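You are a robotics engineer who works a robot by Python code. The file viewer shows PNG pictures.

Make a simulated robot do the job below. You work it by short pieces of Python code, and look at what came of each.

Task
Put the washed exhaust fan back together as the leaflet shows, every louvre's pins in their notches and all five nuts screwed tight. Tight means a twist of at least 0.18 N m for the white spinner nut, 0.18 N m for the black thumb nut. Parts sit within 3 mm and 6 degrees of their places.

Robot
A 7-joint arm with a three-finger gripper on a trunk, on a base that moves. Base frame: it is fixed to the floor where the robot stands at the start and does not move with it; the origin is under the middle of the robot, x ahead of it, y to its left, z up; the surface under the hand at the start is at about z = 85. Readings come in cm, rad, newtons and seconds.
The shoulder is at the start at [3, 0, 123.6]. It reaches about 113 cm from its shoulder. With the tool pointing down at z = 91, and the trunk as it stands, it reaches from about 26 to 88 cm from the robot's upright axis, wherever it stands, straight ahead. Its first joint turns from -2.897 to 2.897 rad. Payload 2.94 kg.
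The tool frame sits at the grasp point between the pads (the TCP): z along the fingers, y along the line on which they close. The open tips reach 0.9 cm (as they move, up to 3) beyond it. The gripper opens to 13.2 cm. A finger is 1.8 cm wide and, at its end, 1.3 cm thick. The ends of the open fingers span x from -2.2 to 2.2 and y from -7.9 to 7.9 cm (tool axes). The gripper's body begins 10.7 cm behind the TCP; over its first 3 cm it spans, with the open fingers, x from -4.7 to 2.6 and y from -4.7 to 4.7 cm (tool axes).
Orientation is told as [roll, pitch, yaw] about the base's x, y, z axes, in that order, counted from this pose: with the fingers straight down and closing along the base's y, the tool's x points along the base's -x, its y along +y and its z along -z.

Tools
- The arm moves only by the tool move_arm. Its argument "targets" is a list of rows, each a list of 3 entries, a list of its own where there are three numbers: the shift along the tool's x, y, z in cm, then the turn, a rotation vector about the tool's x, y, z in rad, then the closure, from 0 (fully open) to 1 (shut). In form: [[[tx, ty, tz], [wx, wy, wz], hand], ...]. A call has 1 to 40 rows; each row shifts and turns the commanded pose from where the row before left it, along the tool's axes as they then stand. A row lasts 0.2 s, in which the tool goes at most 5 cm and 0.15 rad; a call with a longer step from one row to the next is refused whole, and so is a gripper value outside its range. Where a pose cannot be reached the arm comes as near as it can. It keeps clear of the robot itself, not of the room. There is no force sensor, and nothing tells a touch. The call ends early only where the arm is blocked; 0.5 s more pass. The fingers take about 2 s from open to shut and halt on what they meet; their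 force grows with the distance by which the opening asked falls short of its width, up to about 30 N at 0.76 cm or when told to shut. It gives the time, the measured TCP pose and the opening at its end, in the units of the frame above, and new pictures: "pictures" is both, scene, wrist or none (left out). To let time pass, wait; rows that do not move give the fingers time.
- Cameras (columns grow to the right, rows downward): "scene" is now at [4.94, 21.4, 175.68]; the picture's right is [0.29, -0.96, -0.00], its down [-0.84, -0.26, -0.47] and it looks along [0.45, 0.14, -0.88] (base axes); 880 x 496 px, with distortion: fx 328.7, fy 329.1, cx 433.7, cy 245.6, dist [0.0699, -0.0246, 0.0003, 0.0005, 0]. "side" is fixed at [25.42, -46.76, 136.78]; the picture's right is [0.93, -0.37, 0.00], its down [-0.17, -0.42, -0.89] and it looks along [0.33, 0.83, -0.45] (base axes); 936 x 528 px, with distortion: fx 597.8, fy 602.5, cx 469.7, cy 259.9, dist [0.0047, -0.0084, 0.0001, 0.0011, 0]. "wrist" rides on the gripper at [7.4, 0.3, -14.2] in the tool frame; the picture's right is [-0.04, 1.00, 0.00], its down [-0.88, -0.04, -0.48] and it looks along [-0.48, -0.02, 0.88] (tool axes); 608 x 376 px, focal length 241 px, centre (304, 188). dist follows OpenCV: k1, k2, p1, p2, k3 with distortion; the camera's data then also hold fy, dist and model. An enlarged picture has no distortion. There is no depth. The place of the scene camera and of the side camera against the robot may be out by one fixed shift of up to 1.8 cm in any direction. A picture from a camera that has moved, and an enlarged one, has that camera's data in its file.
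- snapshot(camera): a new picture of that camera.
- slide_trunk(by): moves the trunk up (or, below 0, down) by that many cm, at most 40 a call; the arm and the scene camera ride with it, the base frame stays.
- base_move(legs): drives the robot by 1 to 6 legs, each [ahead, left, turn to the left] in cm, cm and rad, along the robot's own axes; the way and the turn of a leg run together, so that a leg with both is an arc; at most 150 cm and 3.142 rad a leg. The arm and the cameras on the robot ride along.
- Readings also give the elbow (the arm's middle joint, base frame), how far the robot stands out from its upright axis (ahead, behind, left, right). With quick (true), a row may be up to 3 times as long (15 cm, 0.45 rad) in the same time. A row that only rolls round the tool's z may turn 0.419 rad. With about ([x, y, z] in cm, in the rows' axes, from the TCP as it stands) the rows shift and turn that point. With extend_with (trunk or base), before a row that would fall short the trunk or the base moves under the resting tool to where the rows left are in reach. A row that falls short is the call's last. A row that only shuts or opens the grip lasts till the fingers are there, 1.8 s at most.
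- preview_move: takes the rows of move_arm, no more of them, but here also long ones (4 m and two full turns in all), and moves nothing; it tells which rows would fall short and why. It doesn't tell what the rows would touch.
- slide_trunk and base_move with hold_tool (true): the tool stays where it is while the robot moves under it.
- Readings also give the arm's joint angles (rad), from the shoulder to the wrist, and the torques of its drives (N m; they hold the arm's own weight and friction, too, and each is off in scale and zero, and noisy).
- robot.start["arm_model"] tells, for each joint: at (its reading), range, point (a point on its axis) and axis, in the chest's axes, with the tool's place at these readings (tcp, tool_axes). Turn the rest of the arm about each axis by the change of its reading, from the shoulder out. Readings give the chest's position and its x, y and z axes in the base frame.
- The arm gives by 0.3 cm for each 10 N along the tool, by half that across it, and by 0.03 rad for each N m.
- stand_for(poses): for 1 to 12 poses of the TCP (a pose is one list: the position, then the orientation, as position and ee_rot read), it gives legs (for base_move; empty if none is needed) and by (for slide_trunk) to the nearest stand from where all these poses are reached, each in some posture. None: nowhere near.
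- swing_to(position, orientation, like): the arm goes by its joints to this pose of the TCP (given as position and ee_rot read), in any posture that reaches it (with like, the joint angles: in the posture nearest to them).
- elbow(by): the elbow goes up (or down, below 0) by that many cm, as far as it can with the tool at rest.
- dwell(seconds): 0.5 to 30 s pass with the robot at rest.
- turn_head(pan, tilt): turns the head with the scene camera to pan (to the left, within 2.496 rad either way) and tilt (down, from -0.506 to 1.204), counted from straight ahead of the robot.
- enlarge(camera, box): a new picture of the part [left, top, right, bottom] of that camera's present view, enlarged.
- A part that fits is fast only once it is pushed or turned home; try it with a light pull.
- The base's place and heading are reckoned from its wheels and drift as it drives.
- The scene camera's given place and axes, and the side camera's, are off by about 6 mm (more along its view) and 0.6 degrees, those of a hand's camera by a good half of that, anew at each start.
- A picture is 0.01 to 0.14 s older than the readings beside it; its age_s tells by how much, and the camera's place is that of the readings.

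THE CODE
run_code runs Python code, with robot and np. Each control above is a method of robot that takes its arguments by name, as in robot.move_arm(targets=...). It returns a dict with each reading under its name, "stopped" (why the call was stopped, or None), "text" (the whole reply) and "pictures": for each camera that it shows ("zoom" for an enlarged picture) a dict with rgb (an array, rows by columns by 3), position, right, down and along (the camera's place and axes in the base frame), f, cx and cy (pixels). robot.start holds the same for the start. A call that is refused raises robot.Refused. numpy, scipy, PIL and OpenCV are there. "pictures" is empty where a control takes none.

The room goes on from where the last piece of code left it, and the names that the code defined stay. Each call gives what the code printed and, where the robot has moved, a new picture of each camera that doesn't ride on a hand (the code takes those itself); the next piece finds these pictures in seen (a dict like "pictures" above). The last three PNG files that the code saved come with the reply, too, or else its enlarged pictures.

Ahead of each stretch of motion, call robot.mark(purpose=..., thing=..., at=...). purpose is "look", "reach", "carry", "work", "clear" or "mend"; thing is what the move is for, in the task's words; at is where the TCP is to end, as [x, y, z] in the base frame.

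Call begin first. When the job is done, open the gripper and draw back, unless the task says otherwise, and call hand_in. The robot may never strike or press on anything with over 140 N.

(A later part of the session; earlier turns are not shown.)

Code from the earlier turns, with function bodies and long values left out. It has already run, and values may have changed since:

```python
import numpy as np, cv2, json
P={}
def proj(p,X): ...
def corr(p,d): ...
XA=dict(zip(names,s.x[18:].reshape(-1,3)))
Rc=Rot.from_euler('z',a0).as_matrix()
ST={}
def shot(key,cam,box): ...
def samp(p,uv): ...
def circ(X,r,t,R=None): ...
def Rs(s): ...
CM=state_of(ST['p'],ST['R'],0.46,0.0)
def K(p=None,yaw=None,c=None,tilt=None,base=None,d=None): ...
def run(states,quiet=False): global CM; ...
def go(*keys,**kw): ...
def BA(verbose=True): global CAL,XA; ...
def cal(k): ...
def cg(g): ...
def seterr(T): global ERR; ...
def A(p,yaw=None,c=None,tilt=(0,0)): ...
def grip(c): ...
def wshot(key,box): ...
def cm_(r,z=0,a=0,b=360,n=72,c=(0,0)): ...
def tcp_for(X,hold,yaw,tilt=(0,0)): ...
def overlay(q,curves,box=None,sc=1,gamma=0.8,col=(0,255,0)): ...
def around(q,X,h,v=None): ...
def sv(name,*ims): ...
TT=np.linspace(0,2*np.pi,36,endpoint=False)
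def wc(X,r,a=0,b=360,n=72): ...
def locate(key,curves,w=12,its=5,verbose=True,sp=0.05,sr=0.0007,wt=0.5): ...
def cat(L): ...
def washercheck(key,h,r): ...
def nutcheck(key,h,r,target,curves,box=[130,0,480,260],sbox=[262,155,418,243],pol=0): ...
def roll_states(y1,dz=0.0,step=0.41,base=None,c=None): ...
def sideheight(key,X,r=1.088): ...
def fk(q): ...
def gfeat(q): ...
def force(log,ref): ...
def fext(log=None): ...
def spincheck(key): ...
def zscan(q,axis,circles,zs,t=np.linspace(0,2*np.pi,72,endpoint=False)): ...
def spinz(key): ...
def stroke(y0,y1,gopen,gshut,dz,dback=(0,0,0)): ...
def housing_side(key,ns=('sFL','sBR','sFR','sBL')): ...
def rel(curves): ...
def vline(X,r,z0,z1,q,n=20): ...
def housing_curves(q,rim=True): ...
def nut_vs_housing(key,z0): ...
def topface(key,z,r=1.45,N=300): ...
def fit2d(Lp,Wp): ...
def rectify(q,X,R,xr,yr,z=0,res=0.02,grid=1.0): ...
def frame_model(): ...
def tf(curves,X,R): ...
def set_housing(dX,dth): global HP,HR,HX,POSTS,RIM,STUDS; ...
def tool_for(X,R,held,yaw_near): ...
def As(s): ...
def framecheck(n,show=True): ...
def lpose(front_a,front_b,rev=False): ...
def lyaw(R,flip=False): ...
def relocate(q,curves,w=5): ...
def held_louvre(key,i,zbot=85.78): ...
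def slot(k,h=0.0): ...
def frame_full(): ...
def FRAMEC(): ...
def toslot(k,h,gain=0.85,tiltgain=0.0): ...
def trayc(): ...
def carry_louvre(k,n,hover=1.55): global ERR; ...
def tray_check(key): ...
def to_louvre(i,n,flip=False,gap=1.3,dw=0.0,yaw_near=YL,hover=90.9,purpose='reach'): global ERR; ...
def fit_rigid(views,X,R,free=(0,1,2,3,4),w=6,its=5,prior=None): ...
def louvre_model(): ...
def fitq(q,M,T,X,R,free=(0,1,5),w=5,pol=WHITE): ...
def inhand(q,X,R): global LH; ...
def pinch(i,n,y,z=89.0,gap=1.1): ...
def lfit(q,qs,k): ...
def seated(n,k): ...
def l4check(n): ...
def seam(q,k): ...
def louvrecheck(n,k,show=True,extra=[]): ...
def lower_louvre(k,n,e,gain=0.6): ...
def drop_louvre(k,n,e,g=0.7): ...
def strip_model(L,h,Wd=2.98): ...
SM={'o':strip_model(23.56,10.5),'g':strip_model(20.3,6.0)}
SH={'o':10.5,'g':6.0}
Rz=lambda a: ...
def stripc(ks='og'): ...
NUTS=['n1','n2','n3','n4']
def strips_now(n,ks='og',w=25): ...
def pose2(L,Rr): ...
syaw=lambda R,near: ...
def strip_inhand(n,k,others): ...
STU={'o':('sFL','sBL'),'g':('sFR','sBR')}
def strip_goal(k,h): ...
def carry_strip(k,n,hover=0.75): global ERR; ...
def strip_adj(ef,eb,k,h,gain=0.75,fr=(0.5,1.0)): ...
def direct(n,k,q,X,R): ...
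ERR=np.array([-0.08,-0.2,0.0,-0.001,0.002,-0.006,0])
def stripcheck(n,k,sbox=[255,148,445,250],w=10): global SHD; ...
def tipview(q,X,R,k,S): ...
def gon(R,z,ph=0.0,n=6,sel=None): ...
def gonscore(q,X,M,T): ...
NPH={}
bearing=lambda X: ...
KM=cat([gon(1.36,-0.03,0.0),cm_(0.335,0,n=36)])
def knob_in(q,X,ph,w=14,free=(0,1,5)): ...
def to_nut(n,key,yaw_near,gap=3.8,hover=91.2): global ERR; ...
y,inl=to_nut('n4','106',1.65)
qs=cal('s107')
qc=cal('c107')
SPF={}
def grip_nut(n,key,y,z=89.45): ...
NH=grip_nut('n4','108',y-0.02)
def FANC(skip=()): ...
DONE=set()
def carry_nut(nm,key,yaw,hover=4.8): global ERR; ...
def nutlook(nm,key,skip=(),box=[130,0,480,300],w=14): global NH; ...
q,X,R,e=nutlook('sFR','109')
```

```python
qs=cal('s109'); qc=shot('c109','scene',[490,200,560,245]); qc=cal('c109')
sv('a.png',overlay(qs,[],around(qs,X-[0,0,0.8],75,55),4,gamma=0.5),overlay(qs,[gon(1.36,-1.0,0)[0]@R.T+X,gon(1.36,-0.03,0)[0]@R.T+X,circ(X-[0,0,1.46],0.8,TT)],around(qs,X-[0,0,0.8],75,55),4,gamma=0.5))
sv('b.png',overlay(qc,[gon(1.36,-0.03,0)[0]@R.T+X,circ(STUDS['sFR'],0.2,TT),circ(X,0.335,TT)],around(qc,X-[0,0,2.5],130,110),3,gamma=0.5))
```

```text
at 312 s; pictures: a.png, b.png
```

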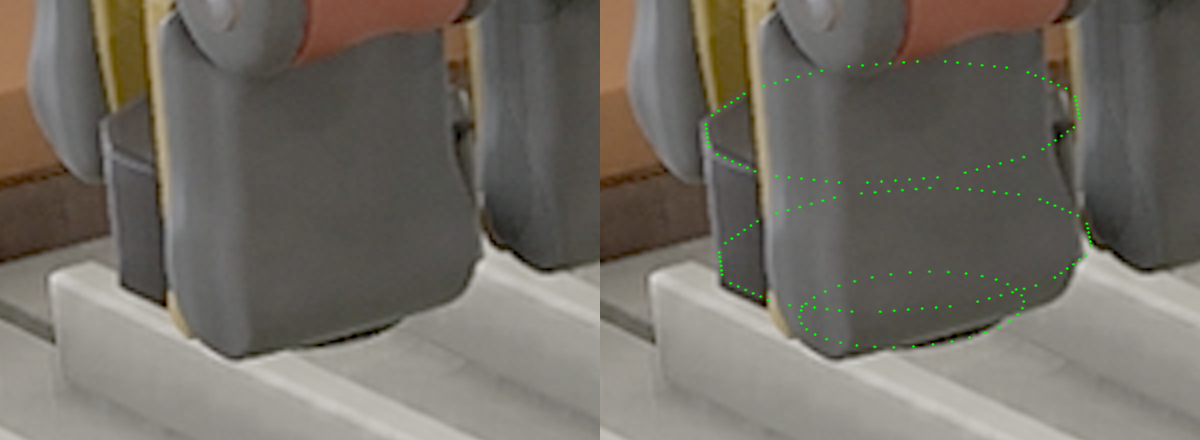

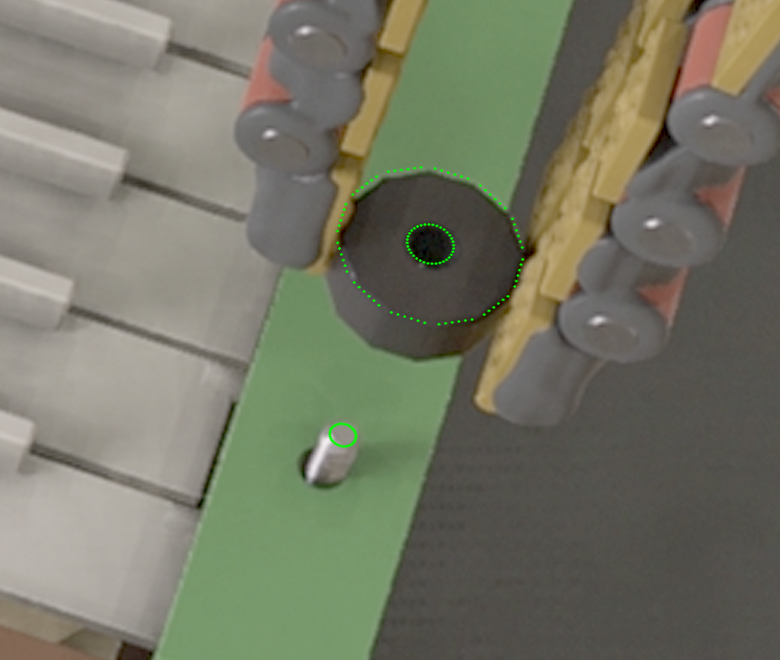

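```python
def nut_down(e,h,gain=0.8,v=1.6):
    d=np.array([-gain*e[0],-gain*e[1],h+0.46-e[2]]); return go(K(d=d*[1,1,0.4]),K(d=d),v=v,blend=0.5)
nut_down(e,0.4)
q,X,R,e=nutlook('sFR','110',skip=('sFR',))
def scenecheck(key,X,R,nm):
    qq=corr(P['c107'],CAL['dC']); u=proj(cal('c107'),STUDS[nm])/ (P['c107']['f']/328.7); 
    shot('c'+key,'scene',[420,160,560,250]); qc=cal('c'+key)
    X2,R2,st,dat=fit_rigid([(qc,*cm_(0.335,0,n=36),1,0)],X,R,free=(0,1),w=4); print('scene: hole - wrist estimate',(X2-X).round(3),st)
    sv('c.png',overlay(qc,[gon(1.36,-0.03,0)[0]@R.T+X,circ(X,0.335,TT)]+[circ(STUDS[n],0.2,TT) for n in STUDS],around(qc,X-[0,0,0.5],90,70),4,gamma=0.5))
scenecheck('110',X,R,'sFR')
```

```text
t 313.3 n 5 cmd [42.1679 53.9468 99.4701  0.      0.      3.526   0.8379] err [ 0.0321 -0.4268 -0.0801 -0.0013  0.0006 -0.0068] gap 2.59 
  q [-0.229, 0.278, 0.553, 1.676, 0.002, 0.63, -2.833] tau [0.95, -24.12, -22.03, -10.23, -0.22, -0.23, 0.11] trunk [-30.0, 24.0]
locate w110 shift [-0.0654 -0.0339  0.0731 -0.      0.0001 -0.0004] n 90 inl 0.81
ERR [-0.0621 -0.4029  0.0584 -0.0004 -0.0001 -0.0065] F [-1.   0.3  0.2] 0.04
[(108, 0.58)] in tool [-0.289 -0.008  2.232] knob bottom - tip (x,y,z) [ 0.06  -0.134  0.802]
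scene: hole - wrist estimate [0.051 0.025 0.   ] [(36, 0.51)]
at 313 s; pictures: scene, side, a.png, b.png, c.png
```

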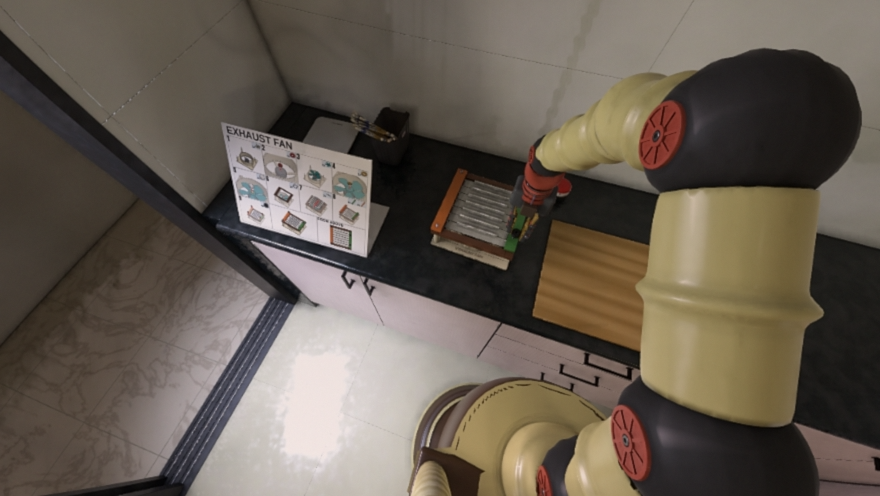

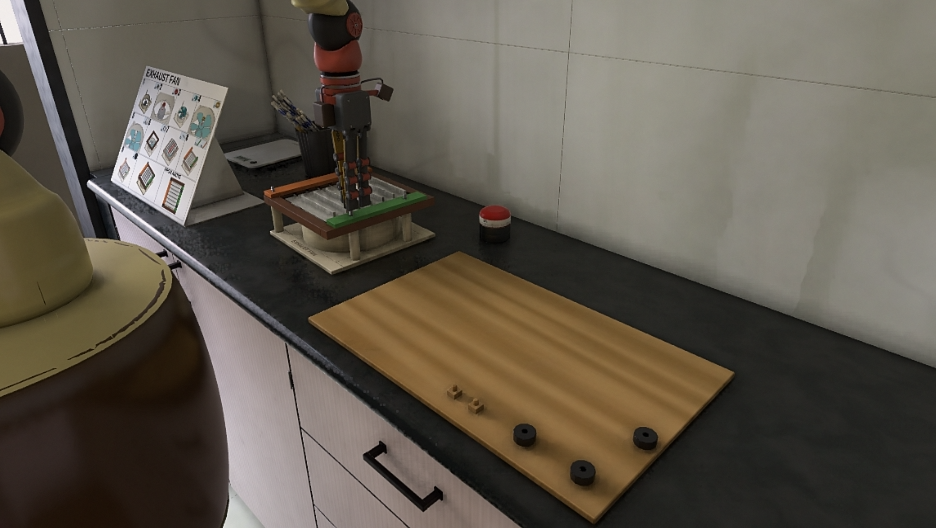

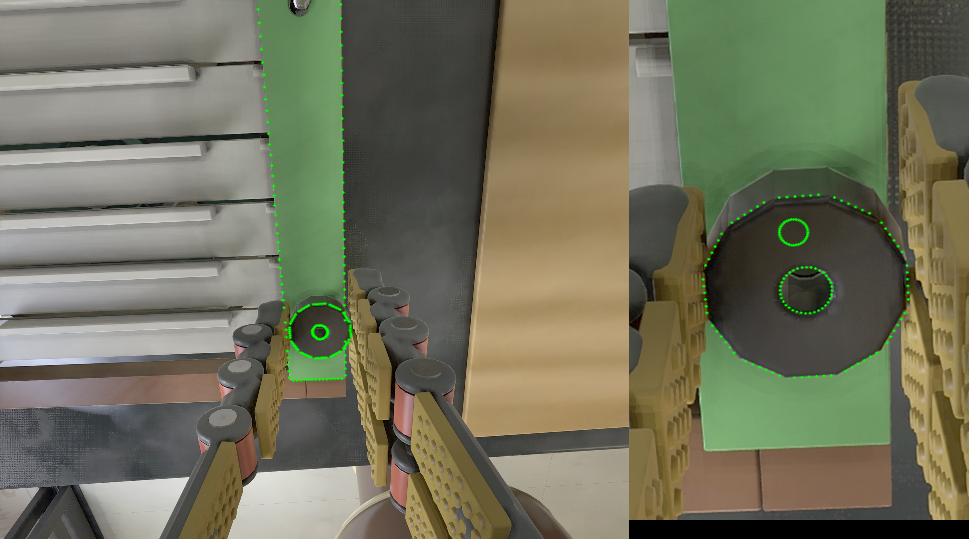

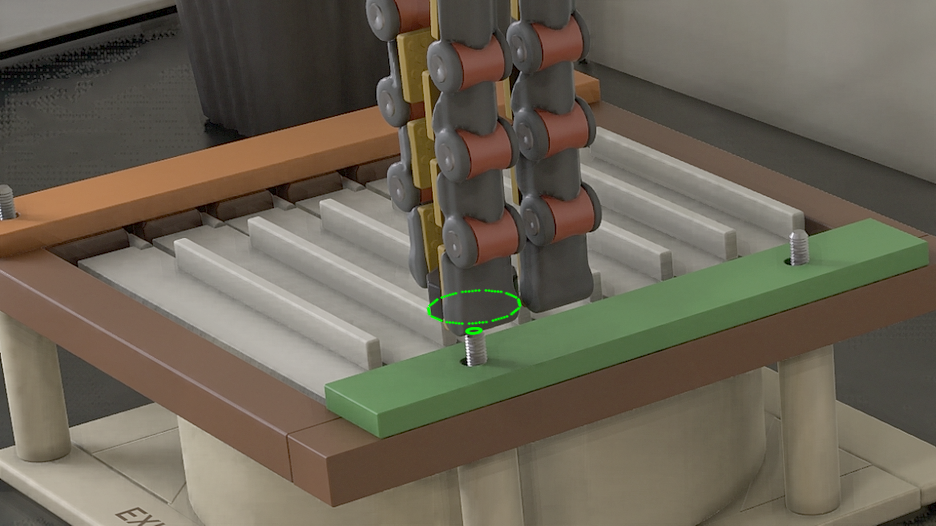

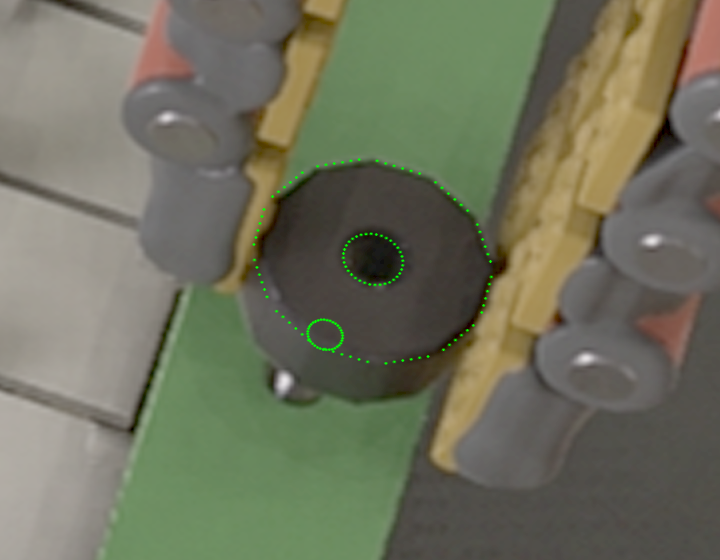

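```python
F0=fext()[0]; d=np.array([-0.06,0.13,0])
run([K(d=d+[0,0,-z]) for z in (0.05,0.22,0.42,0.62)]); print('dF',fext()[0]-F0,ST['p'])
q,X,R,e=nutlook('sFR','111',skip=('sFR',))
```

```text
t 314.4 n 4 cmd [42.1079 54.0768 98.8501  0.      0.      3.526   0.8379] err [ 0.0321 -0.2568 -0.0101 -0.0017  0.0015 -0.0068] gap 2.59 
  q [-0.234, 0.293, 0.557, 1.665, 0.002, 0.625, -2.827] tau [0.2, -24.83, -23.2, -10.91, -0.1, -0.47, 0.11] trunk [-30.0, 24.0]
dF [ 0.2242 -1.0486 -1.0285] [42.14 53.82 98.84]
locate w111 shift [-0.11   -0.0644  0.0578 -0.0001  0.0002 -0.0002] n 93 inl 0.71
ERR [ 0.0059 -0.2749  0.0836 -0.0009  0.0019 -0.0073] F [-0.8 -0.8 -0.9] 0.041
[(108, 0.55)] in tool [-0.288 -0.008  2.232] knob bottom - tip (x,y,z) [0.064 0.123 0.208]
at 314 s; pictures: scene, side, a.png, b.png
```

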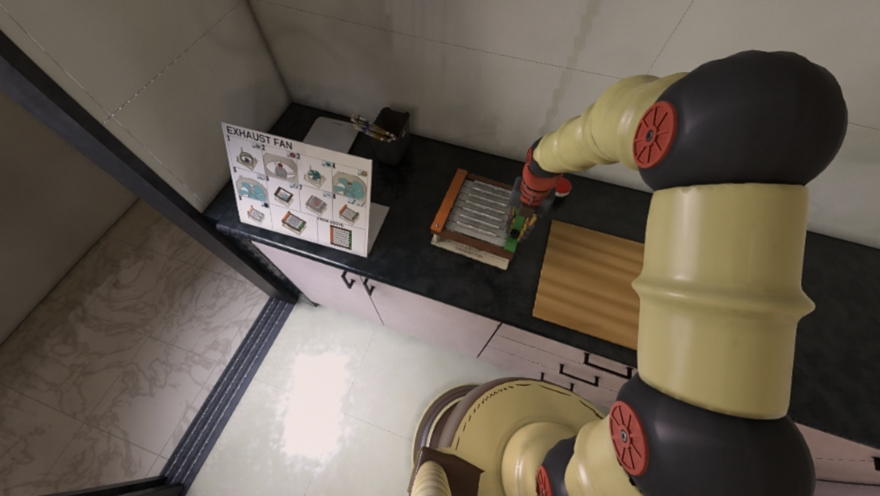

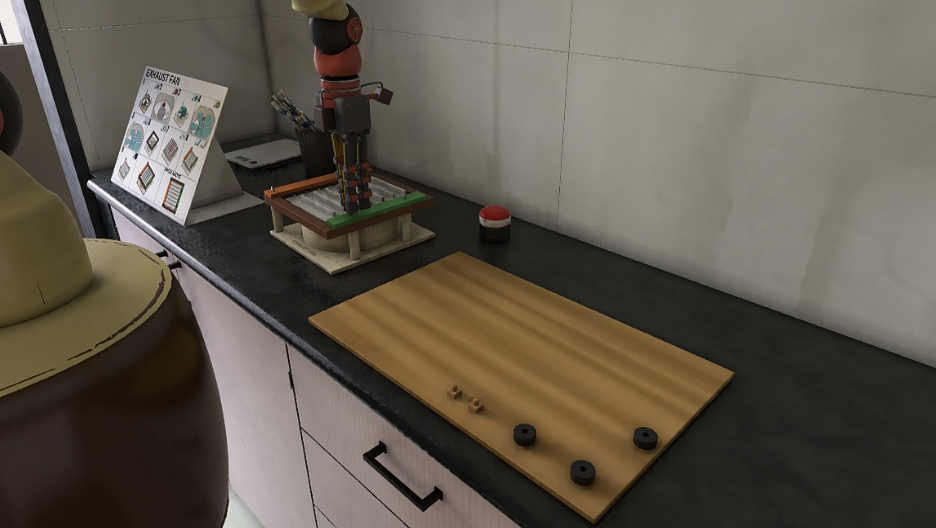

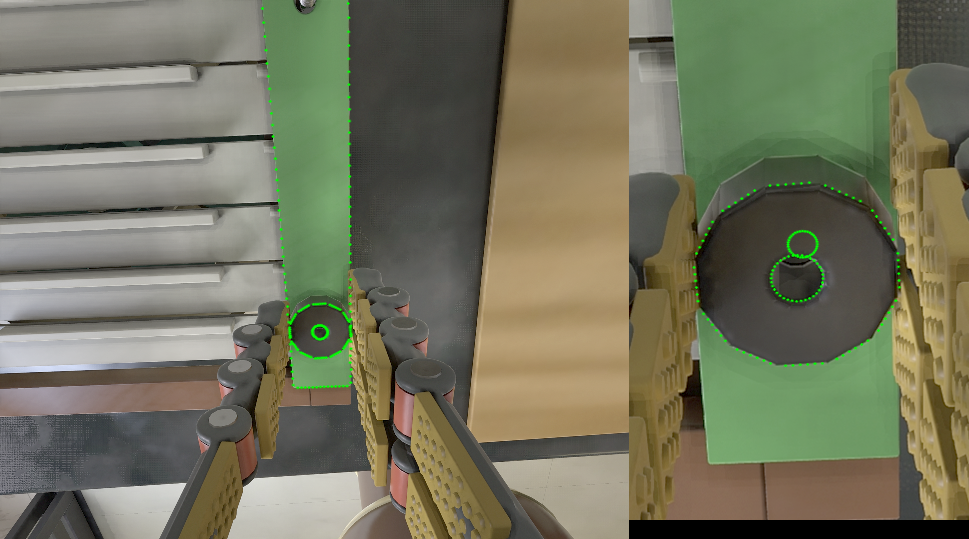

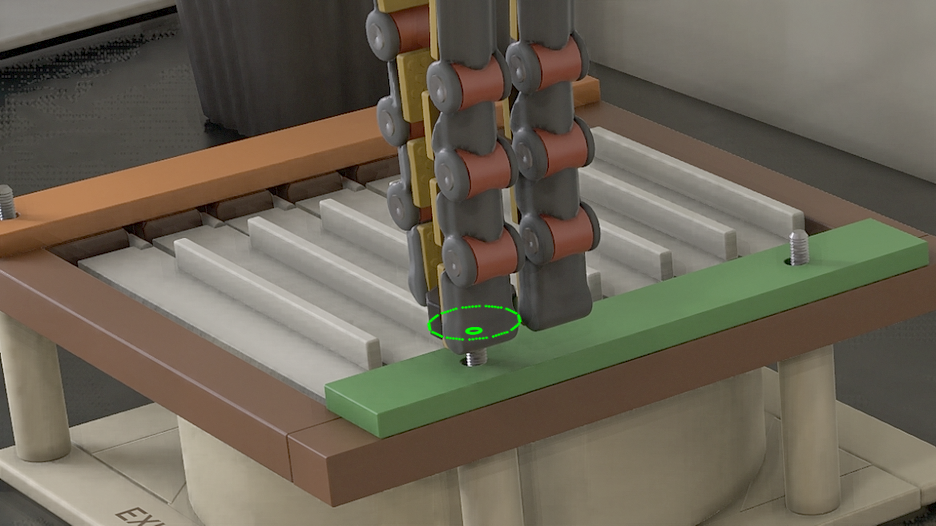

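```python
d=np.array([-0.05,-0.06,0])
run([K(d=d+[0,0,-z]) for z in (0.15,0.3,0.42)]); print('dF',fext()[0]-F0,ST['p'])
q,X,R,e=nutlook('sFR','112',skip=('sFR',))
```

```text
t 315.1 n 3 cmd [42.0579 54.0168 98.4301  0.      0.      3.526   0.8379] err [ 0.0121 -0.2868  0.1899 -0.0006 -0.0013 -0.0048] gap 2.55 
  q [-0.236, 0.293, 0.56, 1.669, -0.002, 0.614, -2.824] tau [-0.37, -21.4, -19.94, -9.17, 0.34, -0.08, 0.04] trunk [-30.0, 24.0]
dF [ 1.8623 -2.0885  4.3722] [42.07 53.73 98.62]
locate w112 shift [-0.0279 -0.0235  0.0172 -0.      0.0001 -0.0003] n 93 inl 0.74
ERR [ 0.0159 -0.2754  0.2259 -0.0007 -0.0001 -0.0057] F [ 0.9 -1.8  4.5] -0.029
[(108, 0.68)] in tool [-0.292 -0.002  2.232] knob bottom - tip (x,y,z) [ 0.027  0.056 -0.07 ]
at 315 s; pictures: scene, side, a.png, b.png
```

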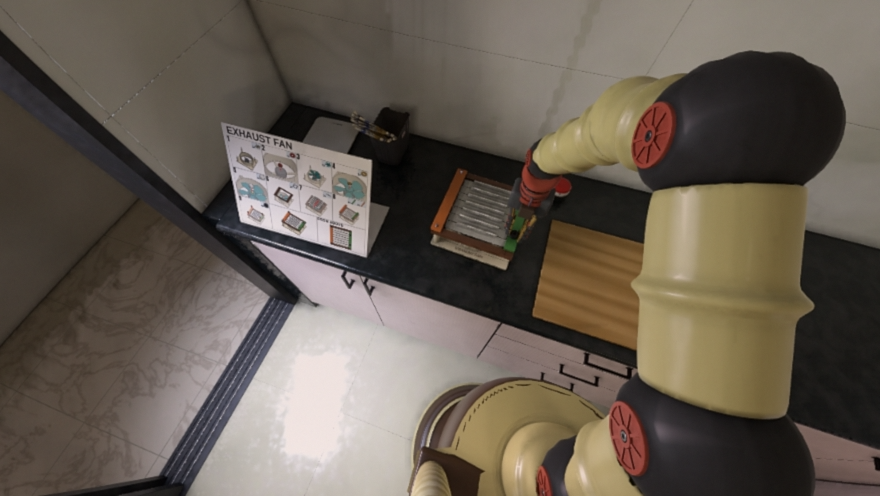

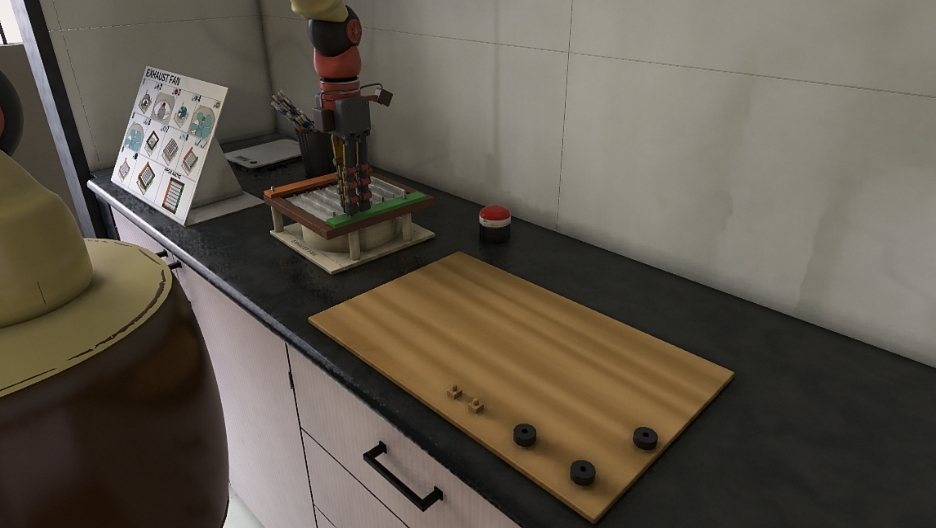

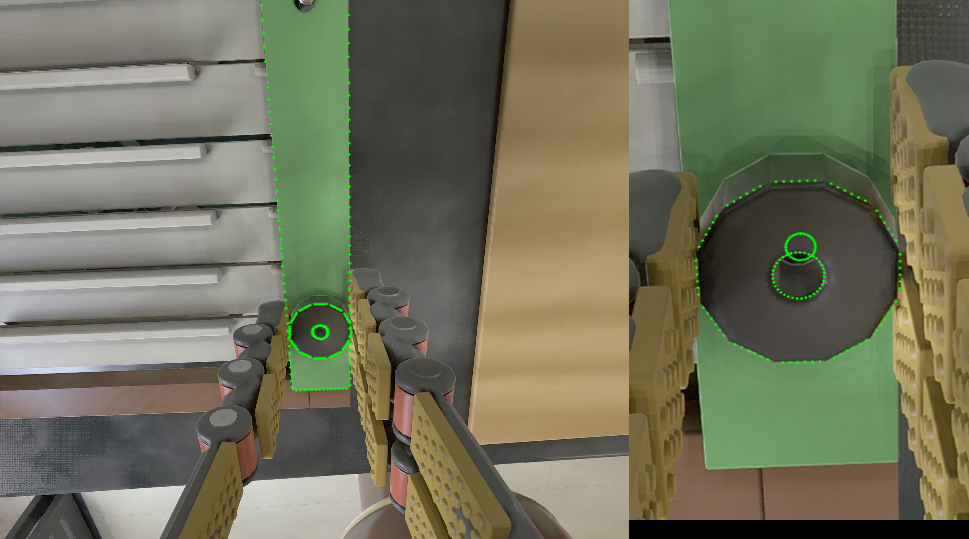

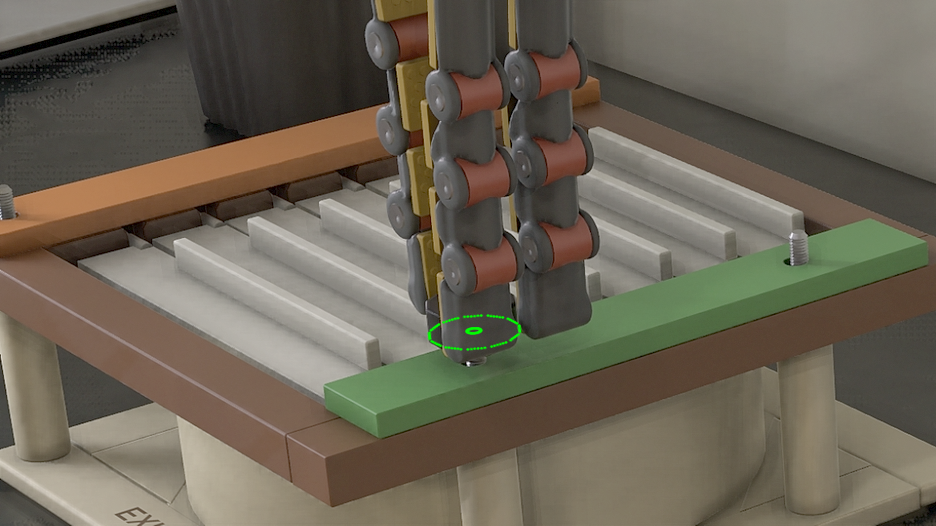

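```python
def turn_states(y1,h,dz=0.0,step=0.41,base=None,dxy=(0,0)):
    b=(CM if base is None else base).copy(); st=roll_states(y1,dz=dz,step=step,base=b); hh=np.array([h[0],h[1],0]); n=len(st)
    for i,s in enumerate(st): s[:3]+=Rs(b)@hh-Rs(s)@hh+np.r_[dxy,0]*min(1,(i+1)/3)
    return st
robot.mark(purpose='work',thing='black thumb nut',at=list(ST['p']))
YA,YB=3.53,3.53-5.76
try: r=run(turn_states(YB,NH[0],dz=0.02,dxy=(0.04,-0.05)))
except robot.Refused as ex:
    print('refused',ex); r=run(turn_states(YB,NH[0],dz=0.02,step=0.149,dxy=(0.04,-0.05)))
print(fext())
q,X,R,e=nutlook('sFR','113',skip=('sFR',))
```

```text
t 318.6 n 15 cmd [42.0071 54.0889 98.4101  0.      0.     -2.23    0.8379] err [ 0.0329 -0.1589  0.0699  0.0025 -0.0033 -0.007 ] gap 2.53 
  q [-0.236, 0.283, 0.578, 1.66, 0.0, 0.613, 2.932] tau [1.61, -22.78, -20.68, -8.86, -0.19, 0.23, 0.01] trunk [-30.0, 24.0]
(array([-0.2197,  1.0122,  1.7724]), np.float64(-0.05769203861139555))
locate w113 shift [-0.0298 -0.0254  0.0114 -0.0002  0.0003  0.0012] n 102 inl 0.46
ERR [-0.0599 -0.212   0.1199  0.001  -0.0015 -0.0059] F [-0.2  1.   1.8] -0.058
[(108, 0.65)] in tool [-0.251 -0.011  2.232] knob bottom - tip (x,y,z) [ 0.012  0.11  -0.197]
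at 319 s; pictures: scene, side, a.png, b.png
```

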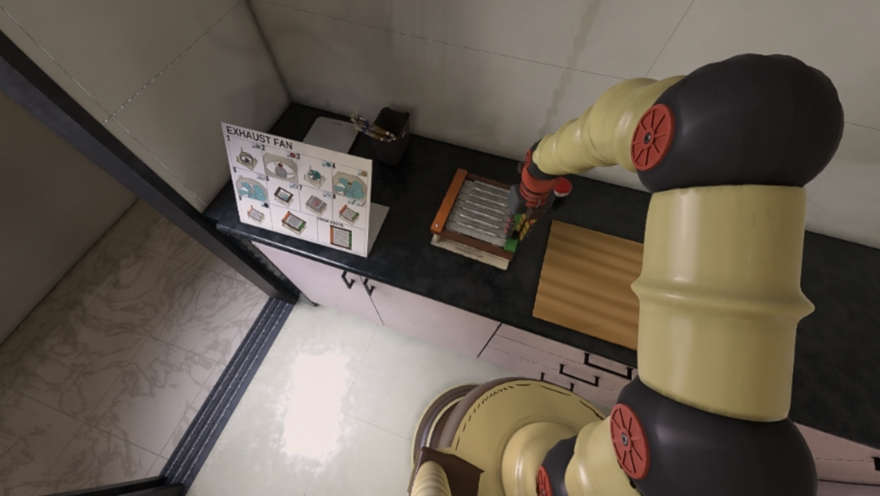

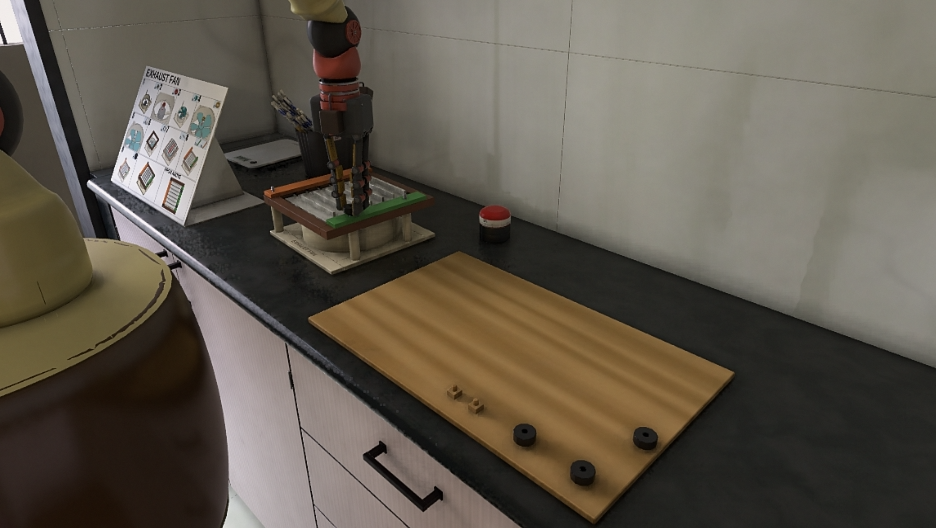

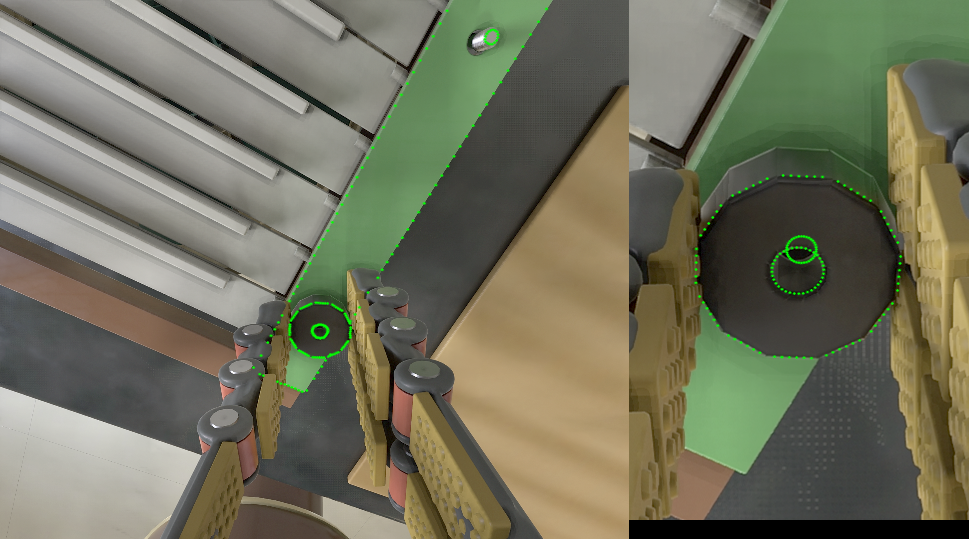

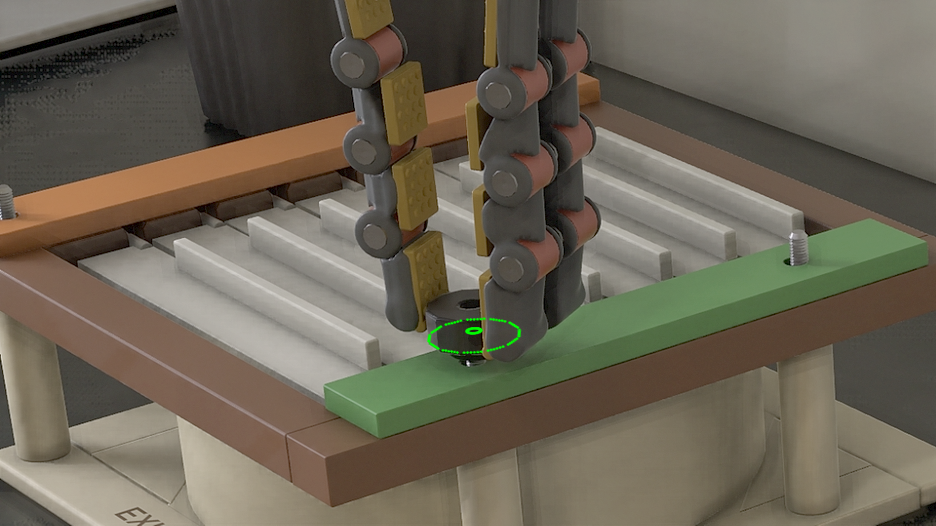

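```python
def windback(y0,gap=3.5,d=(0,0,0)):
    b=K(c=cg(gap)); st=roll_states(y0,base=b); n=len(st)
    for i,s in enumerate(st): s[:3]+=np.array(d)*min(1,(i+1)/4)
    return [b]+st
def nutz(qs,S,z0,ph=None):
    v=np.arctan2(*(S-qs['position'])[1::-1]); best=(0,)
    for p_ in (np.arange(0,np.pi/6,0.035) if ph is None else [ph]):
        M,T=cat([gon(1.36,-0.03,p_,sel=lambda a:np.cos(a-v)>0.2),gon(1.36,-1.0,p_,sel=lambda a:np.cos(a-v)<-0.2),cm_(0.335,0,n=24)])
        for z in np.arange(z0-0.3,z0+0.3,0.01):
            X=np.r_[S[:2],z]; uv=proj(qs,M+X); tg=proj(qs,M+X+1e-2*T)-uv; n=np.stack([tg[:,1],-tg[:,0]],-1); n/=np.linalg.norm(n,axis=1)[:,None]
            vv=samp(qs,uv[:,None,:]+np.array([-0.7,0.7])[None,:,None]*n[:,None,:]); sc=np.sqrt(np.linalg.norm(vv[:,1]-vv[:,0],axis=1)).mean()
            if sc>best[0]: best=(sc,z,p_,M+X)
    return best
def nutopen(nm,key,ztop,side=True):
    """nut on its stud, fingers open: where it lies in the tool"""
    wshot('w'+key,[230,90,380,230]); q=cal('w'+key); Tp,TR=q['T']; S=STUDS[nm]
    best=None
    for ph in np.arange(0,np.pi/6,np.pi/24):
        r=knob_in(q,np.r_[Tp[:2],ztop],ph,w=22)
        if best is None or r[2]>best[2]: best=r
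    X,R,inl=best; h=TR.T@(X-Tp); rel=(np.arctan2(R[1,0],R[0,0])+np.pi/12-(CM[5]+ERR[5])+np.pi/12)%(np.pi/6)-np.pi/12
    print('nut in tool',h.round(3),'world off',(X-Tp)[:2].round(3),'flat phase',round(rel,3),'inl',round(inl,2))
    ims=[overlay(q,[KM[0]@R.T+X],around(q,X,200,160),1,gamma=0.5)]
    qq=corr(P['s107'],CAL['dS']); u=proj(qq,S)/6+[255,148]; shot('s'+key,'side',[int(u[0]-78),int(u[1]-55),int(u[0]+78),int(u[1]+33)]); qs=cal('s'+key)
    sc,z,ph,M=nutz(qs,S,ztop); print('side: top z',round(z,3),'gap to strip',round(z-1.46-94.5,3),'score',round(sc,2)); ims.append(overlay(qs,[M],around(qs,S,80,53),3,gamma=0.5))
    sv('a.png',*ims); return X-Tp,rel,z
qs=cal('s113'); print(nutz(qs,STUDS['sFR'],96.25)[:3])
TR=Rs(CM); run(windback(YA,d=TR@[NH[0][0],0,0]))
off,rel,z=nutopen('sFR','114',96.25)
```

```text
(np.float32(3.5139189), np.float64(96.32000000000019), np.float64(0.45500000000000007))
t 322.6 n 16 cmd [41.8533 53.8903 98.4101  0.      0.      3.53    0.7318] err [ 0.0067 -0.2703  0.0399 -0.0019 -0.0008  0.0002] gap 3.54 
  q [-0.236, 0.276, 0.59, 1.655, -0.003, 0.618, -2.833] tau [1.27, -23.9, -22.5, -10.35, -0.05, -0.16, 0.1] trunk [-30.0, 24.0]
nut in tool [-0.099 -0.046  2.258] world off [-0.109 -0.   ] flat phase -0.093 inl 1.0
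side: top z 96.33 gap to strip 0.37 score 2.39
at 323 s; pictures: scene, side, a.png
```

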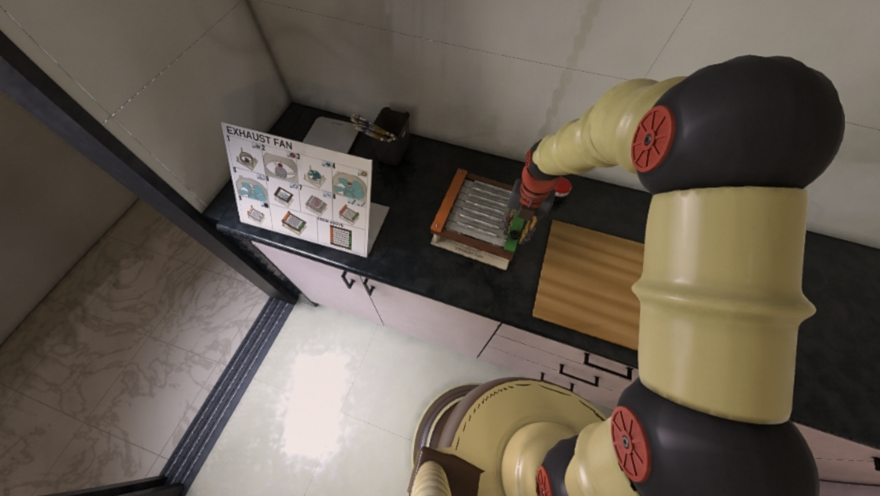

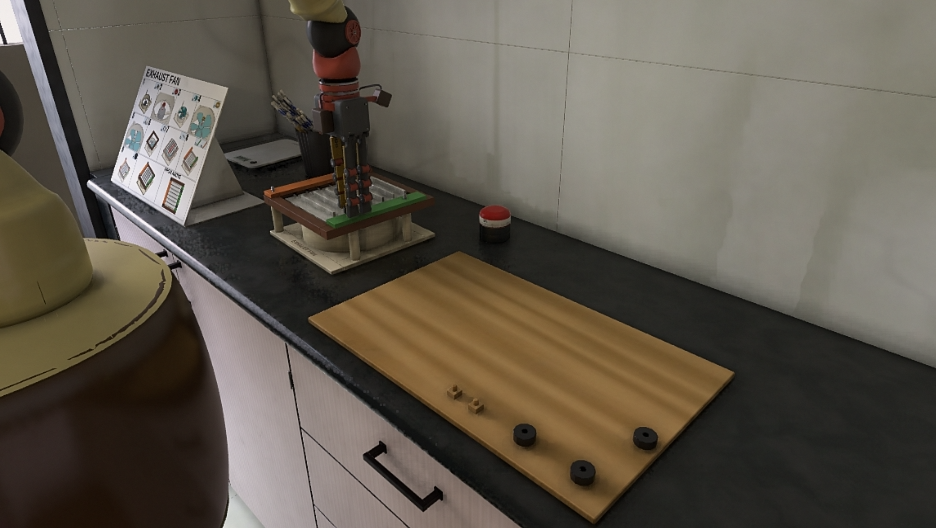

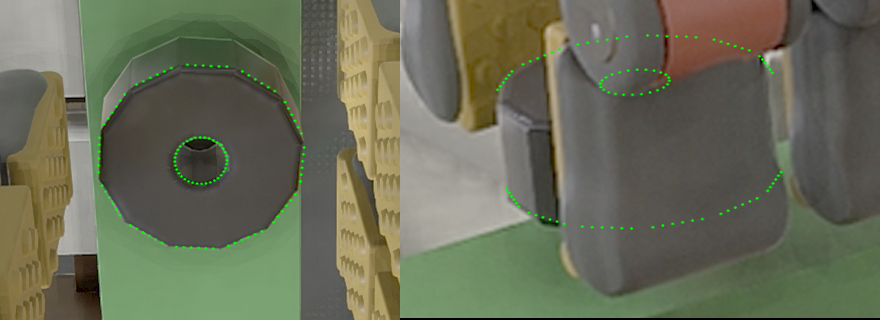

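```python
def turn(y1,g=2.2,dz=0.09,d=(0,0,0),dyaw=0.0):
    b=K(c=cg(g),d=d,yaw=CM[5]+dyaw); pre=[K(base=b,c=CM[6])] if (np.abs(d).sum()>0 or dyaw) else []
    return run(pre+[b]+roll_states(y1,dz=dz,base=b))
def height(nm,key,z0,show=True):
    S=STUDS[nm]; qq=corr(P['s107'],CAL['dS']); u=proj(qq,S)/6+[255,148]; shot('s'+key,'side',[int(u[0]-78),int(u[1]-55),int(u[0]+78),int(u[1]+33)]); qs=cal('s'+key)
    sc,z,ph,M=nutz(qs,S,z0); F,tw=fext(); print('top z',round(z,3),'gap to strip',round(z-1.46-94.5,3),'ph',round(ph,3),'score',round(sc,2),'F',F.round(1),'twist',round(tw,3))
    sv('a.png',overlay(qs,[M],around(qs,S,90,60),3,gamma=0.5),overlay(qs,[],around(qs,S,90,60),3,gamma=0.5)); return z
turn(YB,d=np.array([-0.06,0,-0.03]),dyaw=-0.06); z=height('sFR','115',96.24)
run(windback(YA-0.03)); turn(YB); z=height('sFR','116',z-0.09)
```

```text
t 326.8 n 17 cmd [41.7933 53.8903 98.2901  0.      0.     -2.23    0.8303] err [-0.0433 -0.2003  0.0299  0.0014  0.0002 -0.006 ] gap 2.53 
  q [-0.236, 0.269, 0.604, 1.649, 0.003, 0.614, 2.927] tau [1.88, -24.03, -21.57, -8.99, -0.32, 0.35, 0.01] trunk [-30.0, 24.0]
top z 96.24 gap to strip 0.28 ph 0.49 score 3.29 F [ 0.1  1.9 -0.8] twist -0.058
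t 331.3 n 16 cmd [41.7933 53.8903 98.2901  0.      0.      3.5     0.7318] err [ 0.0867 -0.2903 -0.1101 -0.0037 -0.0014  0.0012] gap 3.55 
  q [-0.236, 0.267, 0.609, 1.644, -0.005, 0.616, -2.801] tau [1.2, -24.04, -22.55, -9.97, -0.11, -0.13, 0.1] trunk [-30.3, 23.7]
t 335.5 n 16 cmd [41.7933 53.8903 98.2001  0.      0.     -2.23    0.8303] err [-0.0233 -0.2103 -0.0601  0.0018  0.0024 -0.005 ] gap 2.51 
  q [-0.234, 0.262, 0.621, 1.637, 0.009, 0.616, 2.923] tau [2.15, -24.04, -22.38, -9.63, -0.48, 0.27, 0.1] trunk [-30.3, 23.7]
top z 96.16 gap to strip 0.2 ph 0.315 score 3.03 F [-0.5  2.  -1.4] twist 0.03
at 336 s; pictures: scene, side, a.png
```

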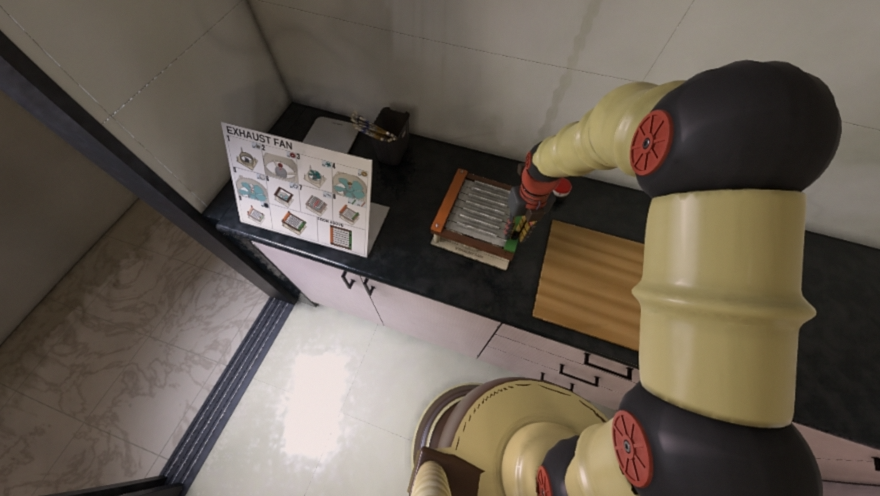

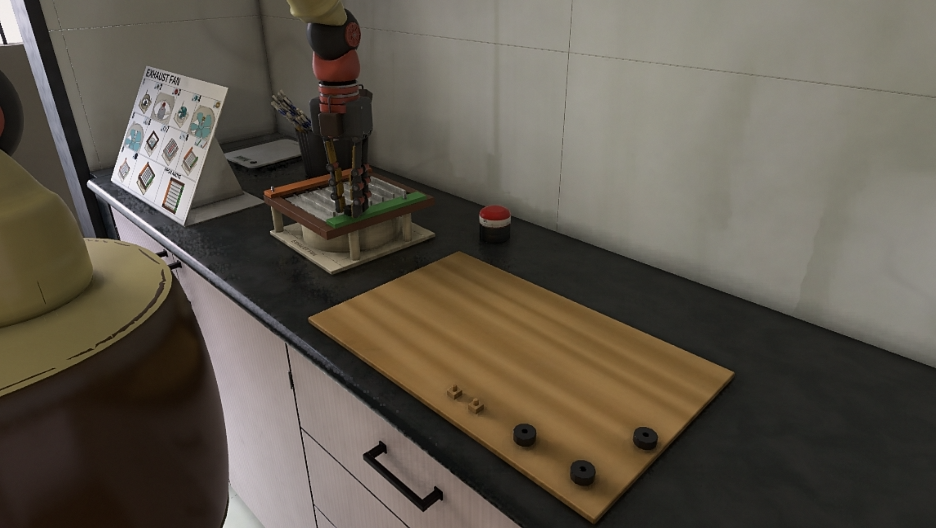

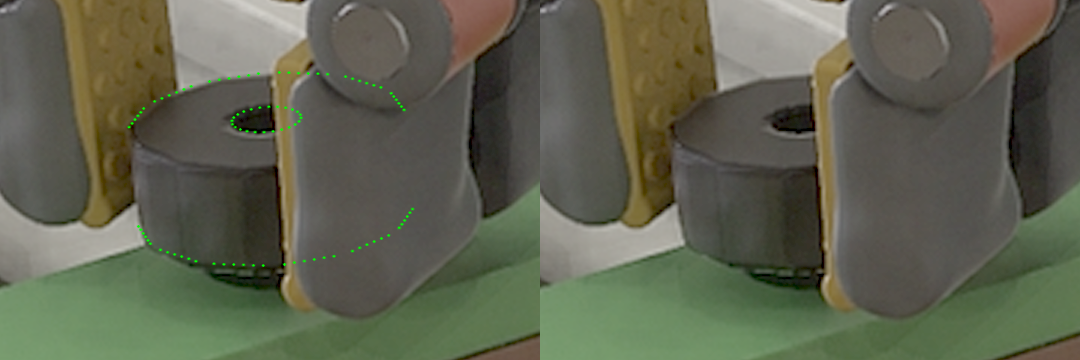

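```python
run(windback(YA-0.03,d=np.array([0,0.03,-0.03]))); turn(YB); z=height('sFR','117',z-0.09)
```

```text
t 339.8 n 16 cmd [41.7933 53.9203 98.1701  0.      0.      3.5     0.7318] err [-0.0033 -0.2703 -0.0001 -0.0048  0.0014  0.0032] gap 3.5 
  q [-0.237, 0.262, 0.625, 1.632, -0.005, 0.621, -2.803] tau [0.78, -24.04, -22.6, -10.1, -0.24, -0.06, 0.12] trunk [-30.3, 23.7]
t 344.0 n 16 cmd [41.7933 53.9203 98.0801  0.      0.     -2.23    0.8303] err [ 0.0167 -0.2703 -0.1201 -0.0033 -0.0025 -0.005 ] gap 2.52 
  q [-0.237, 0.26, 0.632, 1.63, -0.005, 0.616, 2.937] tau [1.66, -24.76, -23.38, -11.14, -0.22, -0.7, 0.0] trunk [-30.3, 23.7]
top z 96.06 gap to strip 0.1 ph 0.315 score 2.97 F [-2.4 -0.3 -0.6] twist -0.067
at 344 s; pictures: scene, side, a.png
```

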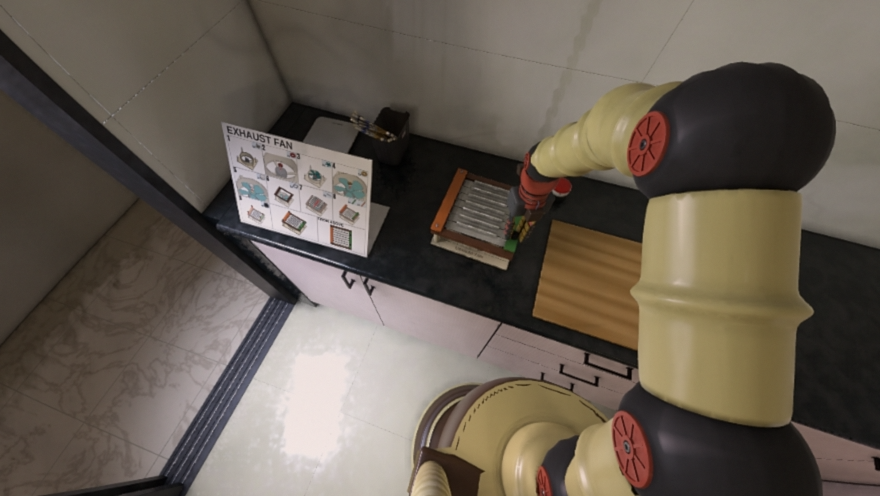

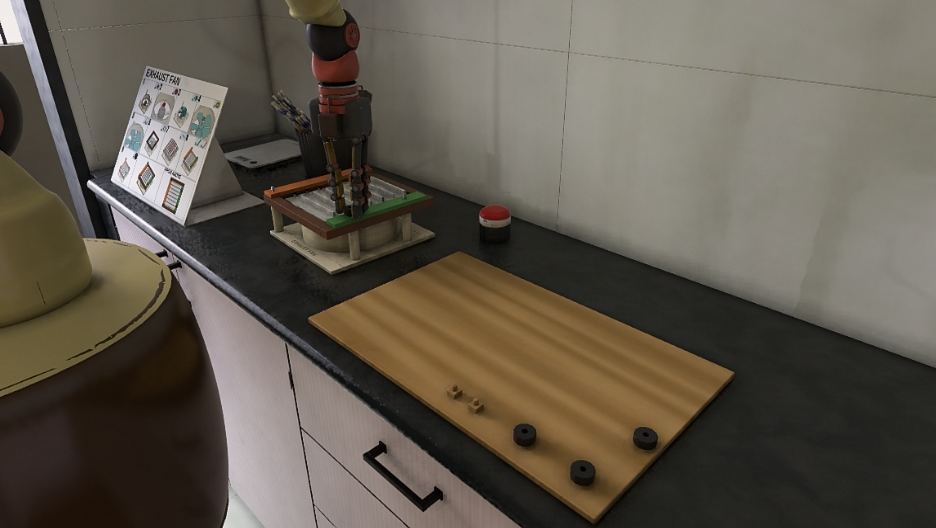

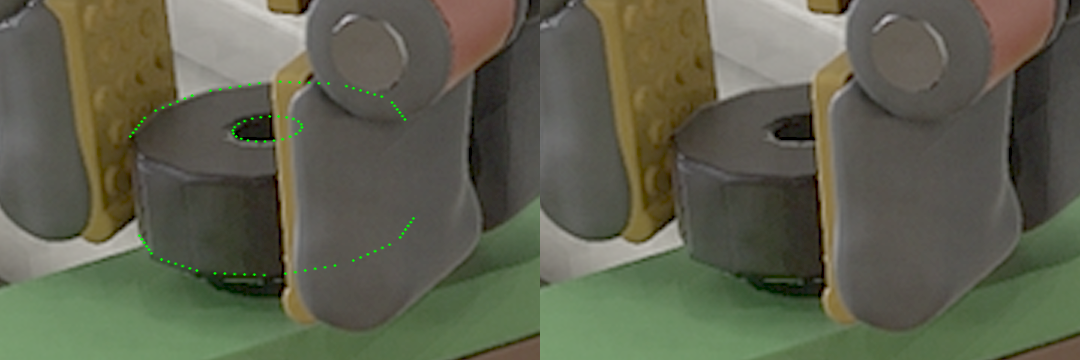

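```python
run(windback(YA-0.03)); off,rel,z2=nutopen('sFR','118',96.06)
turn(YA-3.9,dz=0.06); print(fext())
while fext()[1]<0.13 and CM[5]>YB+0.05:
    run(roll_states(max(CM[5]-0.93,YB),dz=0.015,step=0.32)); print(fext())
z=height('sFR','119',96.0)
```

```text
t 348.1 n 16 cmd [41.7933 53.9203 98.0801  0.      0.      3.5     0.7318] err [-0.1733 -0.1003 -0.1401 -0.0018 -0.0039 -0.0018] gap 3.49 
  q [-0.241, 0.258, 0.632, 1.632, -0.005, 0.611, -2.793] tau [0.75, -23.91, -22.09, -9.94, -0.07, -0.24, 0.1] trunk [-30.3, 23.7]
nut in tool [0.189 0.171 1.909] world off [ 0.242 -0.098] flat phase 0.109 inl 0.98
side: top z 95.98 gap to strip 0.02 score 2.0
t 351.8 n 12 cmd [41.7933 53.9203 98.0201  0.      0.     -0.37    0.8303] err [-0.0533 -0.4003 -0.1201 -0.0037  0.0015 -0.005 ] gap 2.56 
  q [-0.237, 0.262, 0.634, 1.627, -0.002, 0.62, 1.073] tau [-0.66, -24.78, -23.91, -12.26, 0.43, -1.21, 0.11] trunk [-30.3, 23.7]
(array([ 0.7939, -3.7105, -0.4809]), np.float64(0.04207255461598805))
t 352.7 n 3 cmd [41.7933 53.9203 98.0051  0.      0.     -1.3     0.8303] err [-0.1133 -0.2003 -0.0451 -0.0043 -0.0033  0.001 ] gap 2.56 
  q [-0.239, 0.258, 0.635, 1.628, -0.005, 0.614, 2.0] tau [1.39, -24.37, -23.42, -10.92, 0.06, -0.55, 0.08] trunk [-30.3, 23.7]
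(array([-0.7891, -1.2505, -0.6686]), np.float64(0.015157193407843439))
t 353.9 n 3 cmd [41.7933 53.9203 97.9901  0.      0.     -2.23    0.8303] err [ 0.0167 -0.1103 -0.0801 -0.0038  0.0017 -0.002 ] gap 2.56 
  q [-0.237, 0.262, 0.634, 1.623, 0.0, 0.62, 2.929] tau [1.94, -24.65, -23.18, -11.07, -0.17, -0.71, 0.15] trunk [-30.3, 23.7]
(array([-2.2085, -0.4658, -0.1636]), np.float64(0.08196204527107225))
top z 96.02 gap to strip 0.06 ph 0.21 score 3.11 F [-2.2 -0.5 -0.2] twist 0.082
at 354 s; pictures: scene, side, a.png
```

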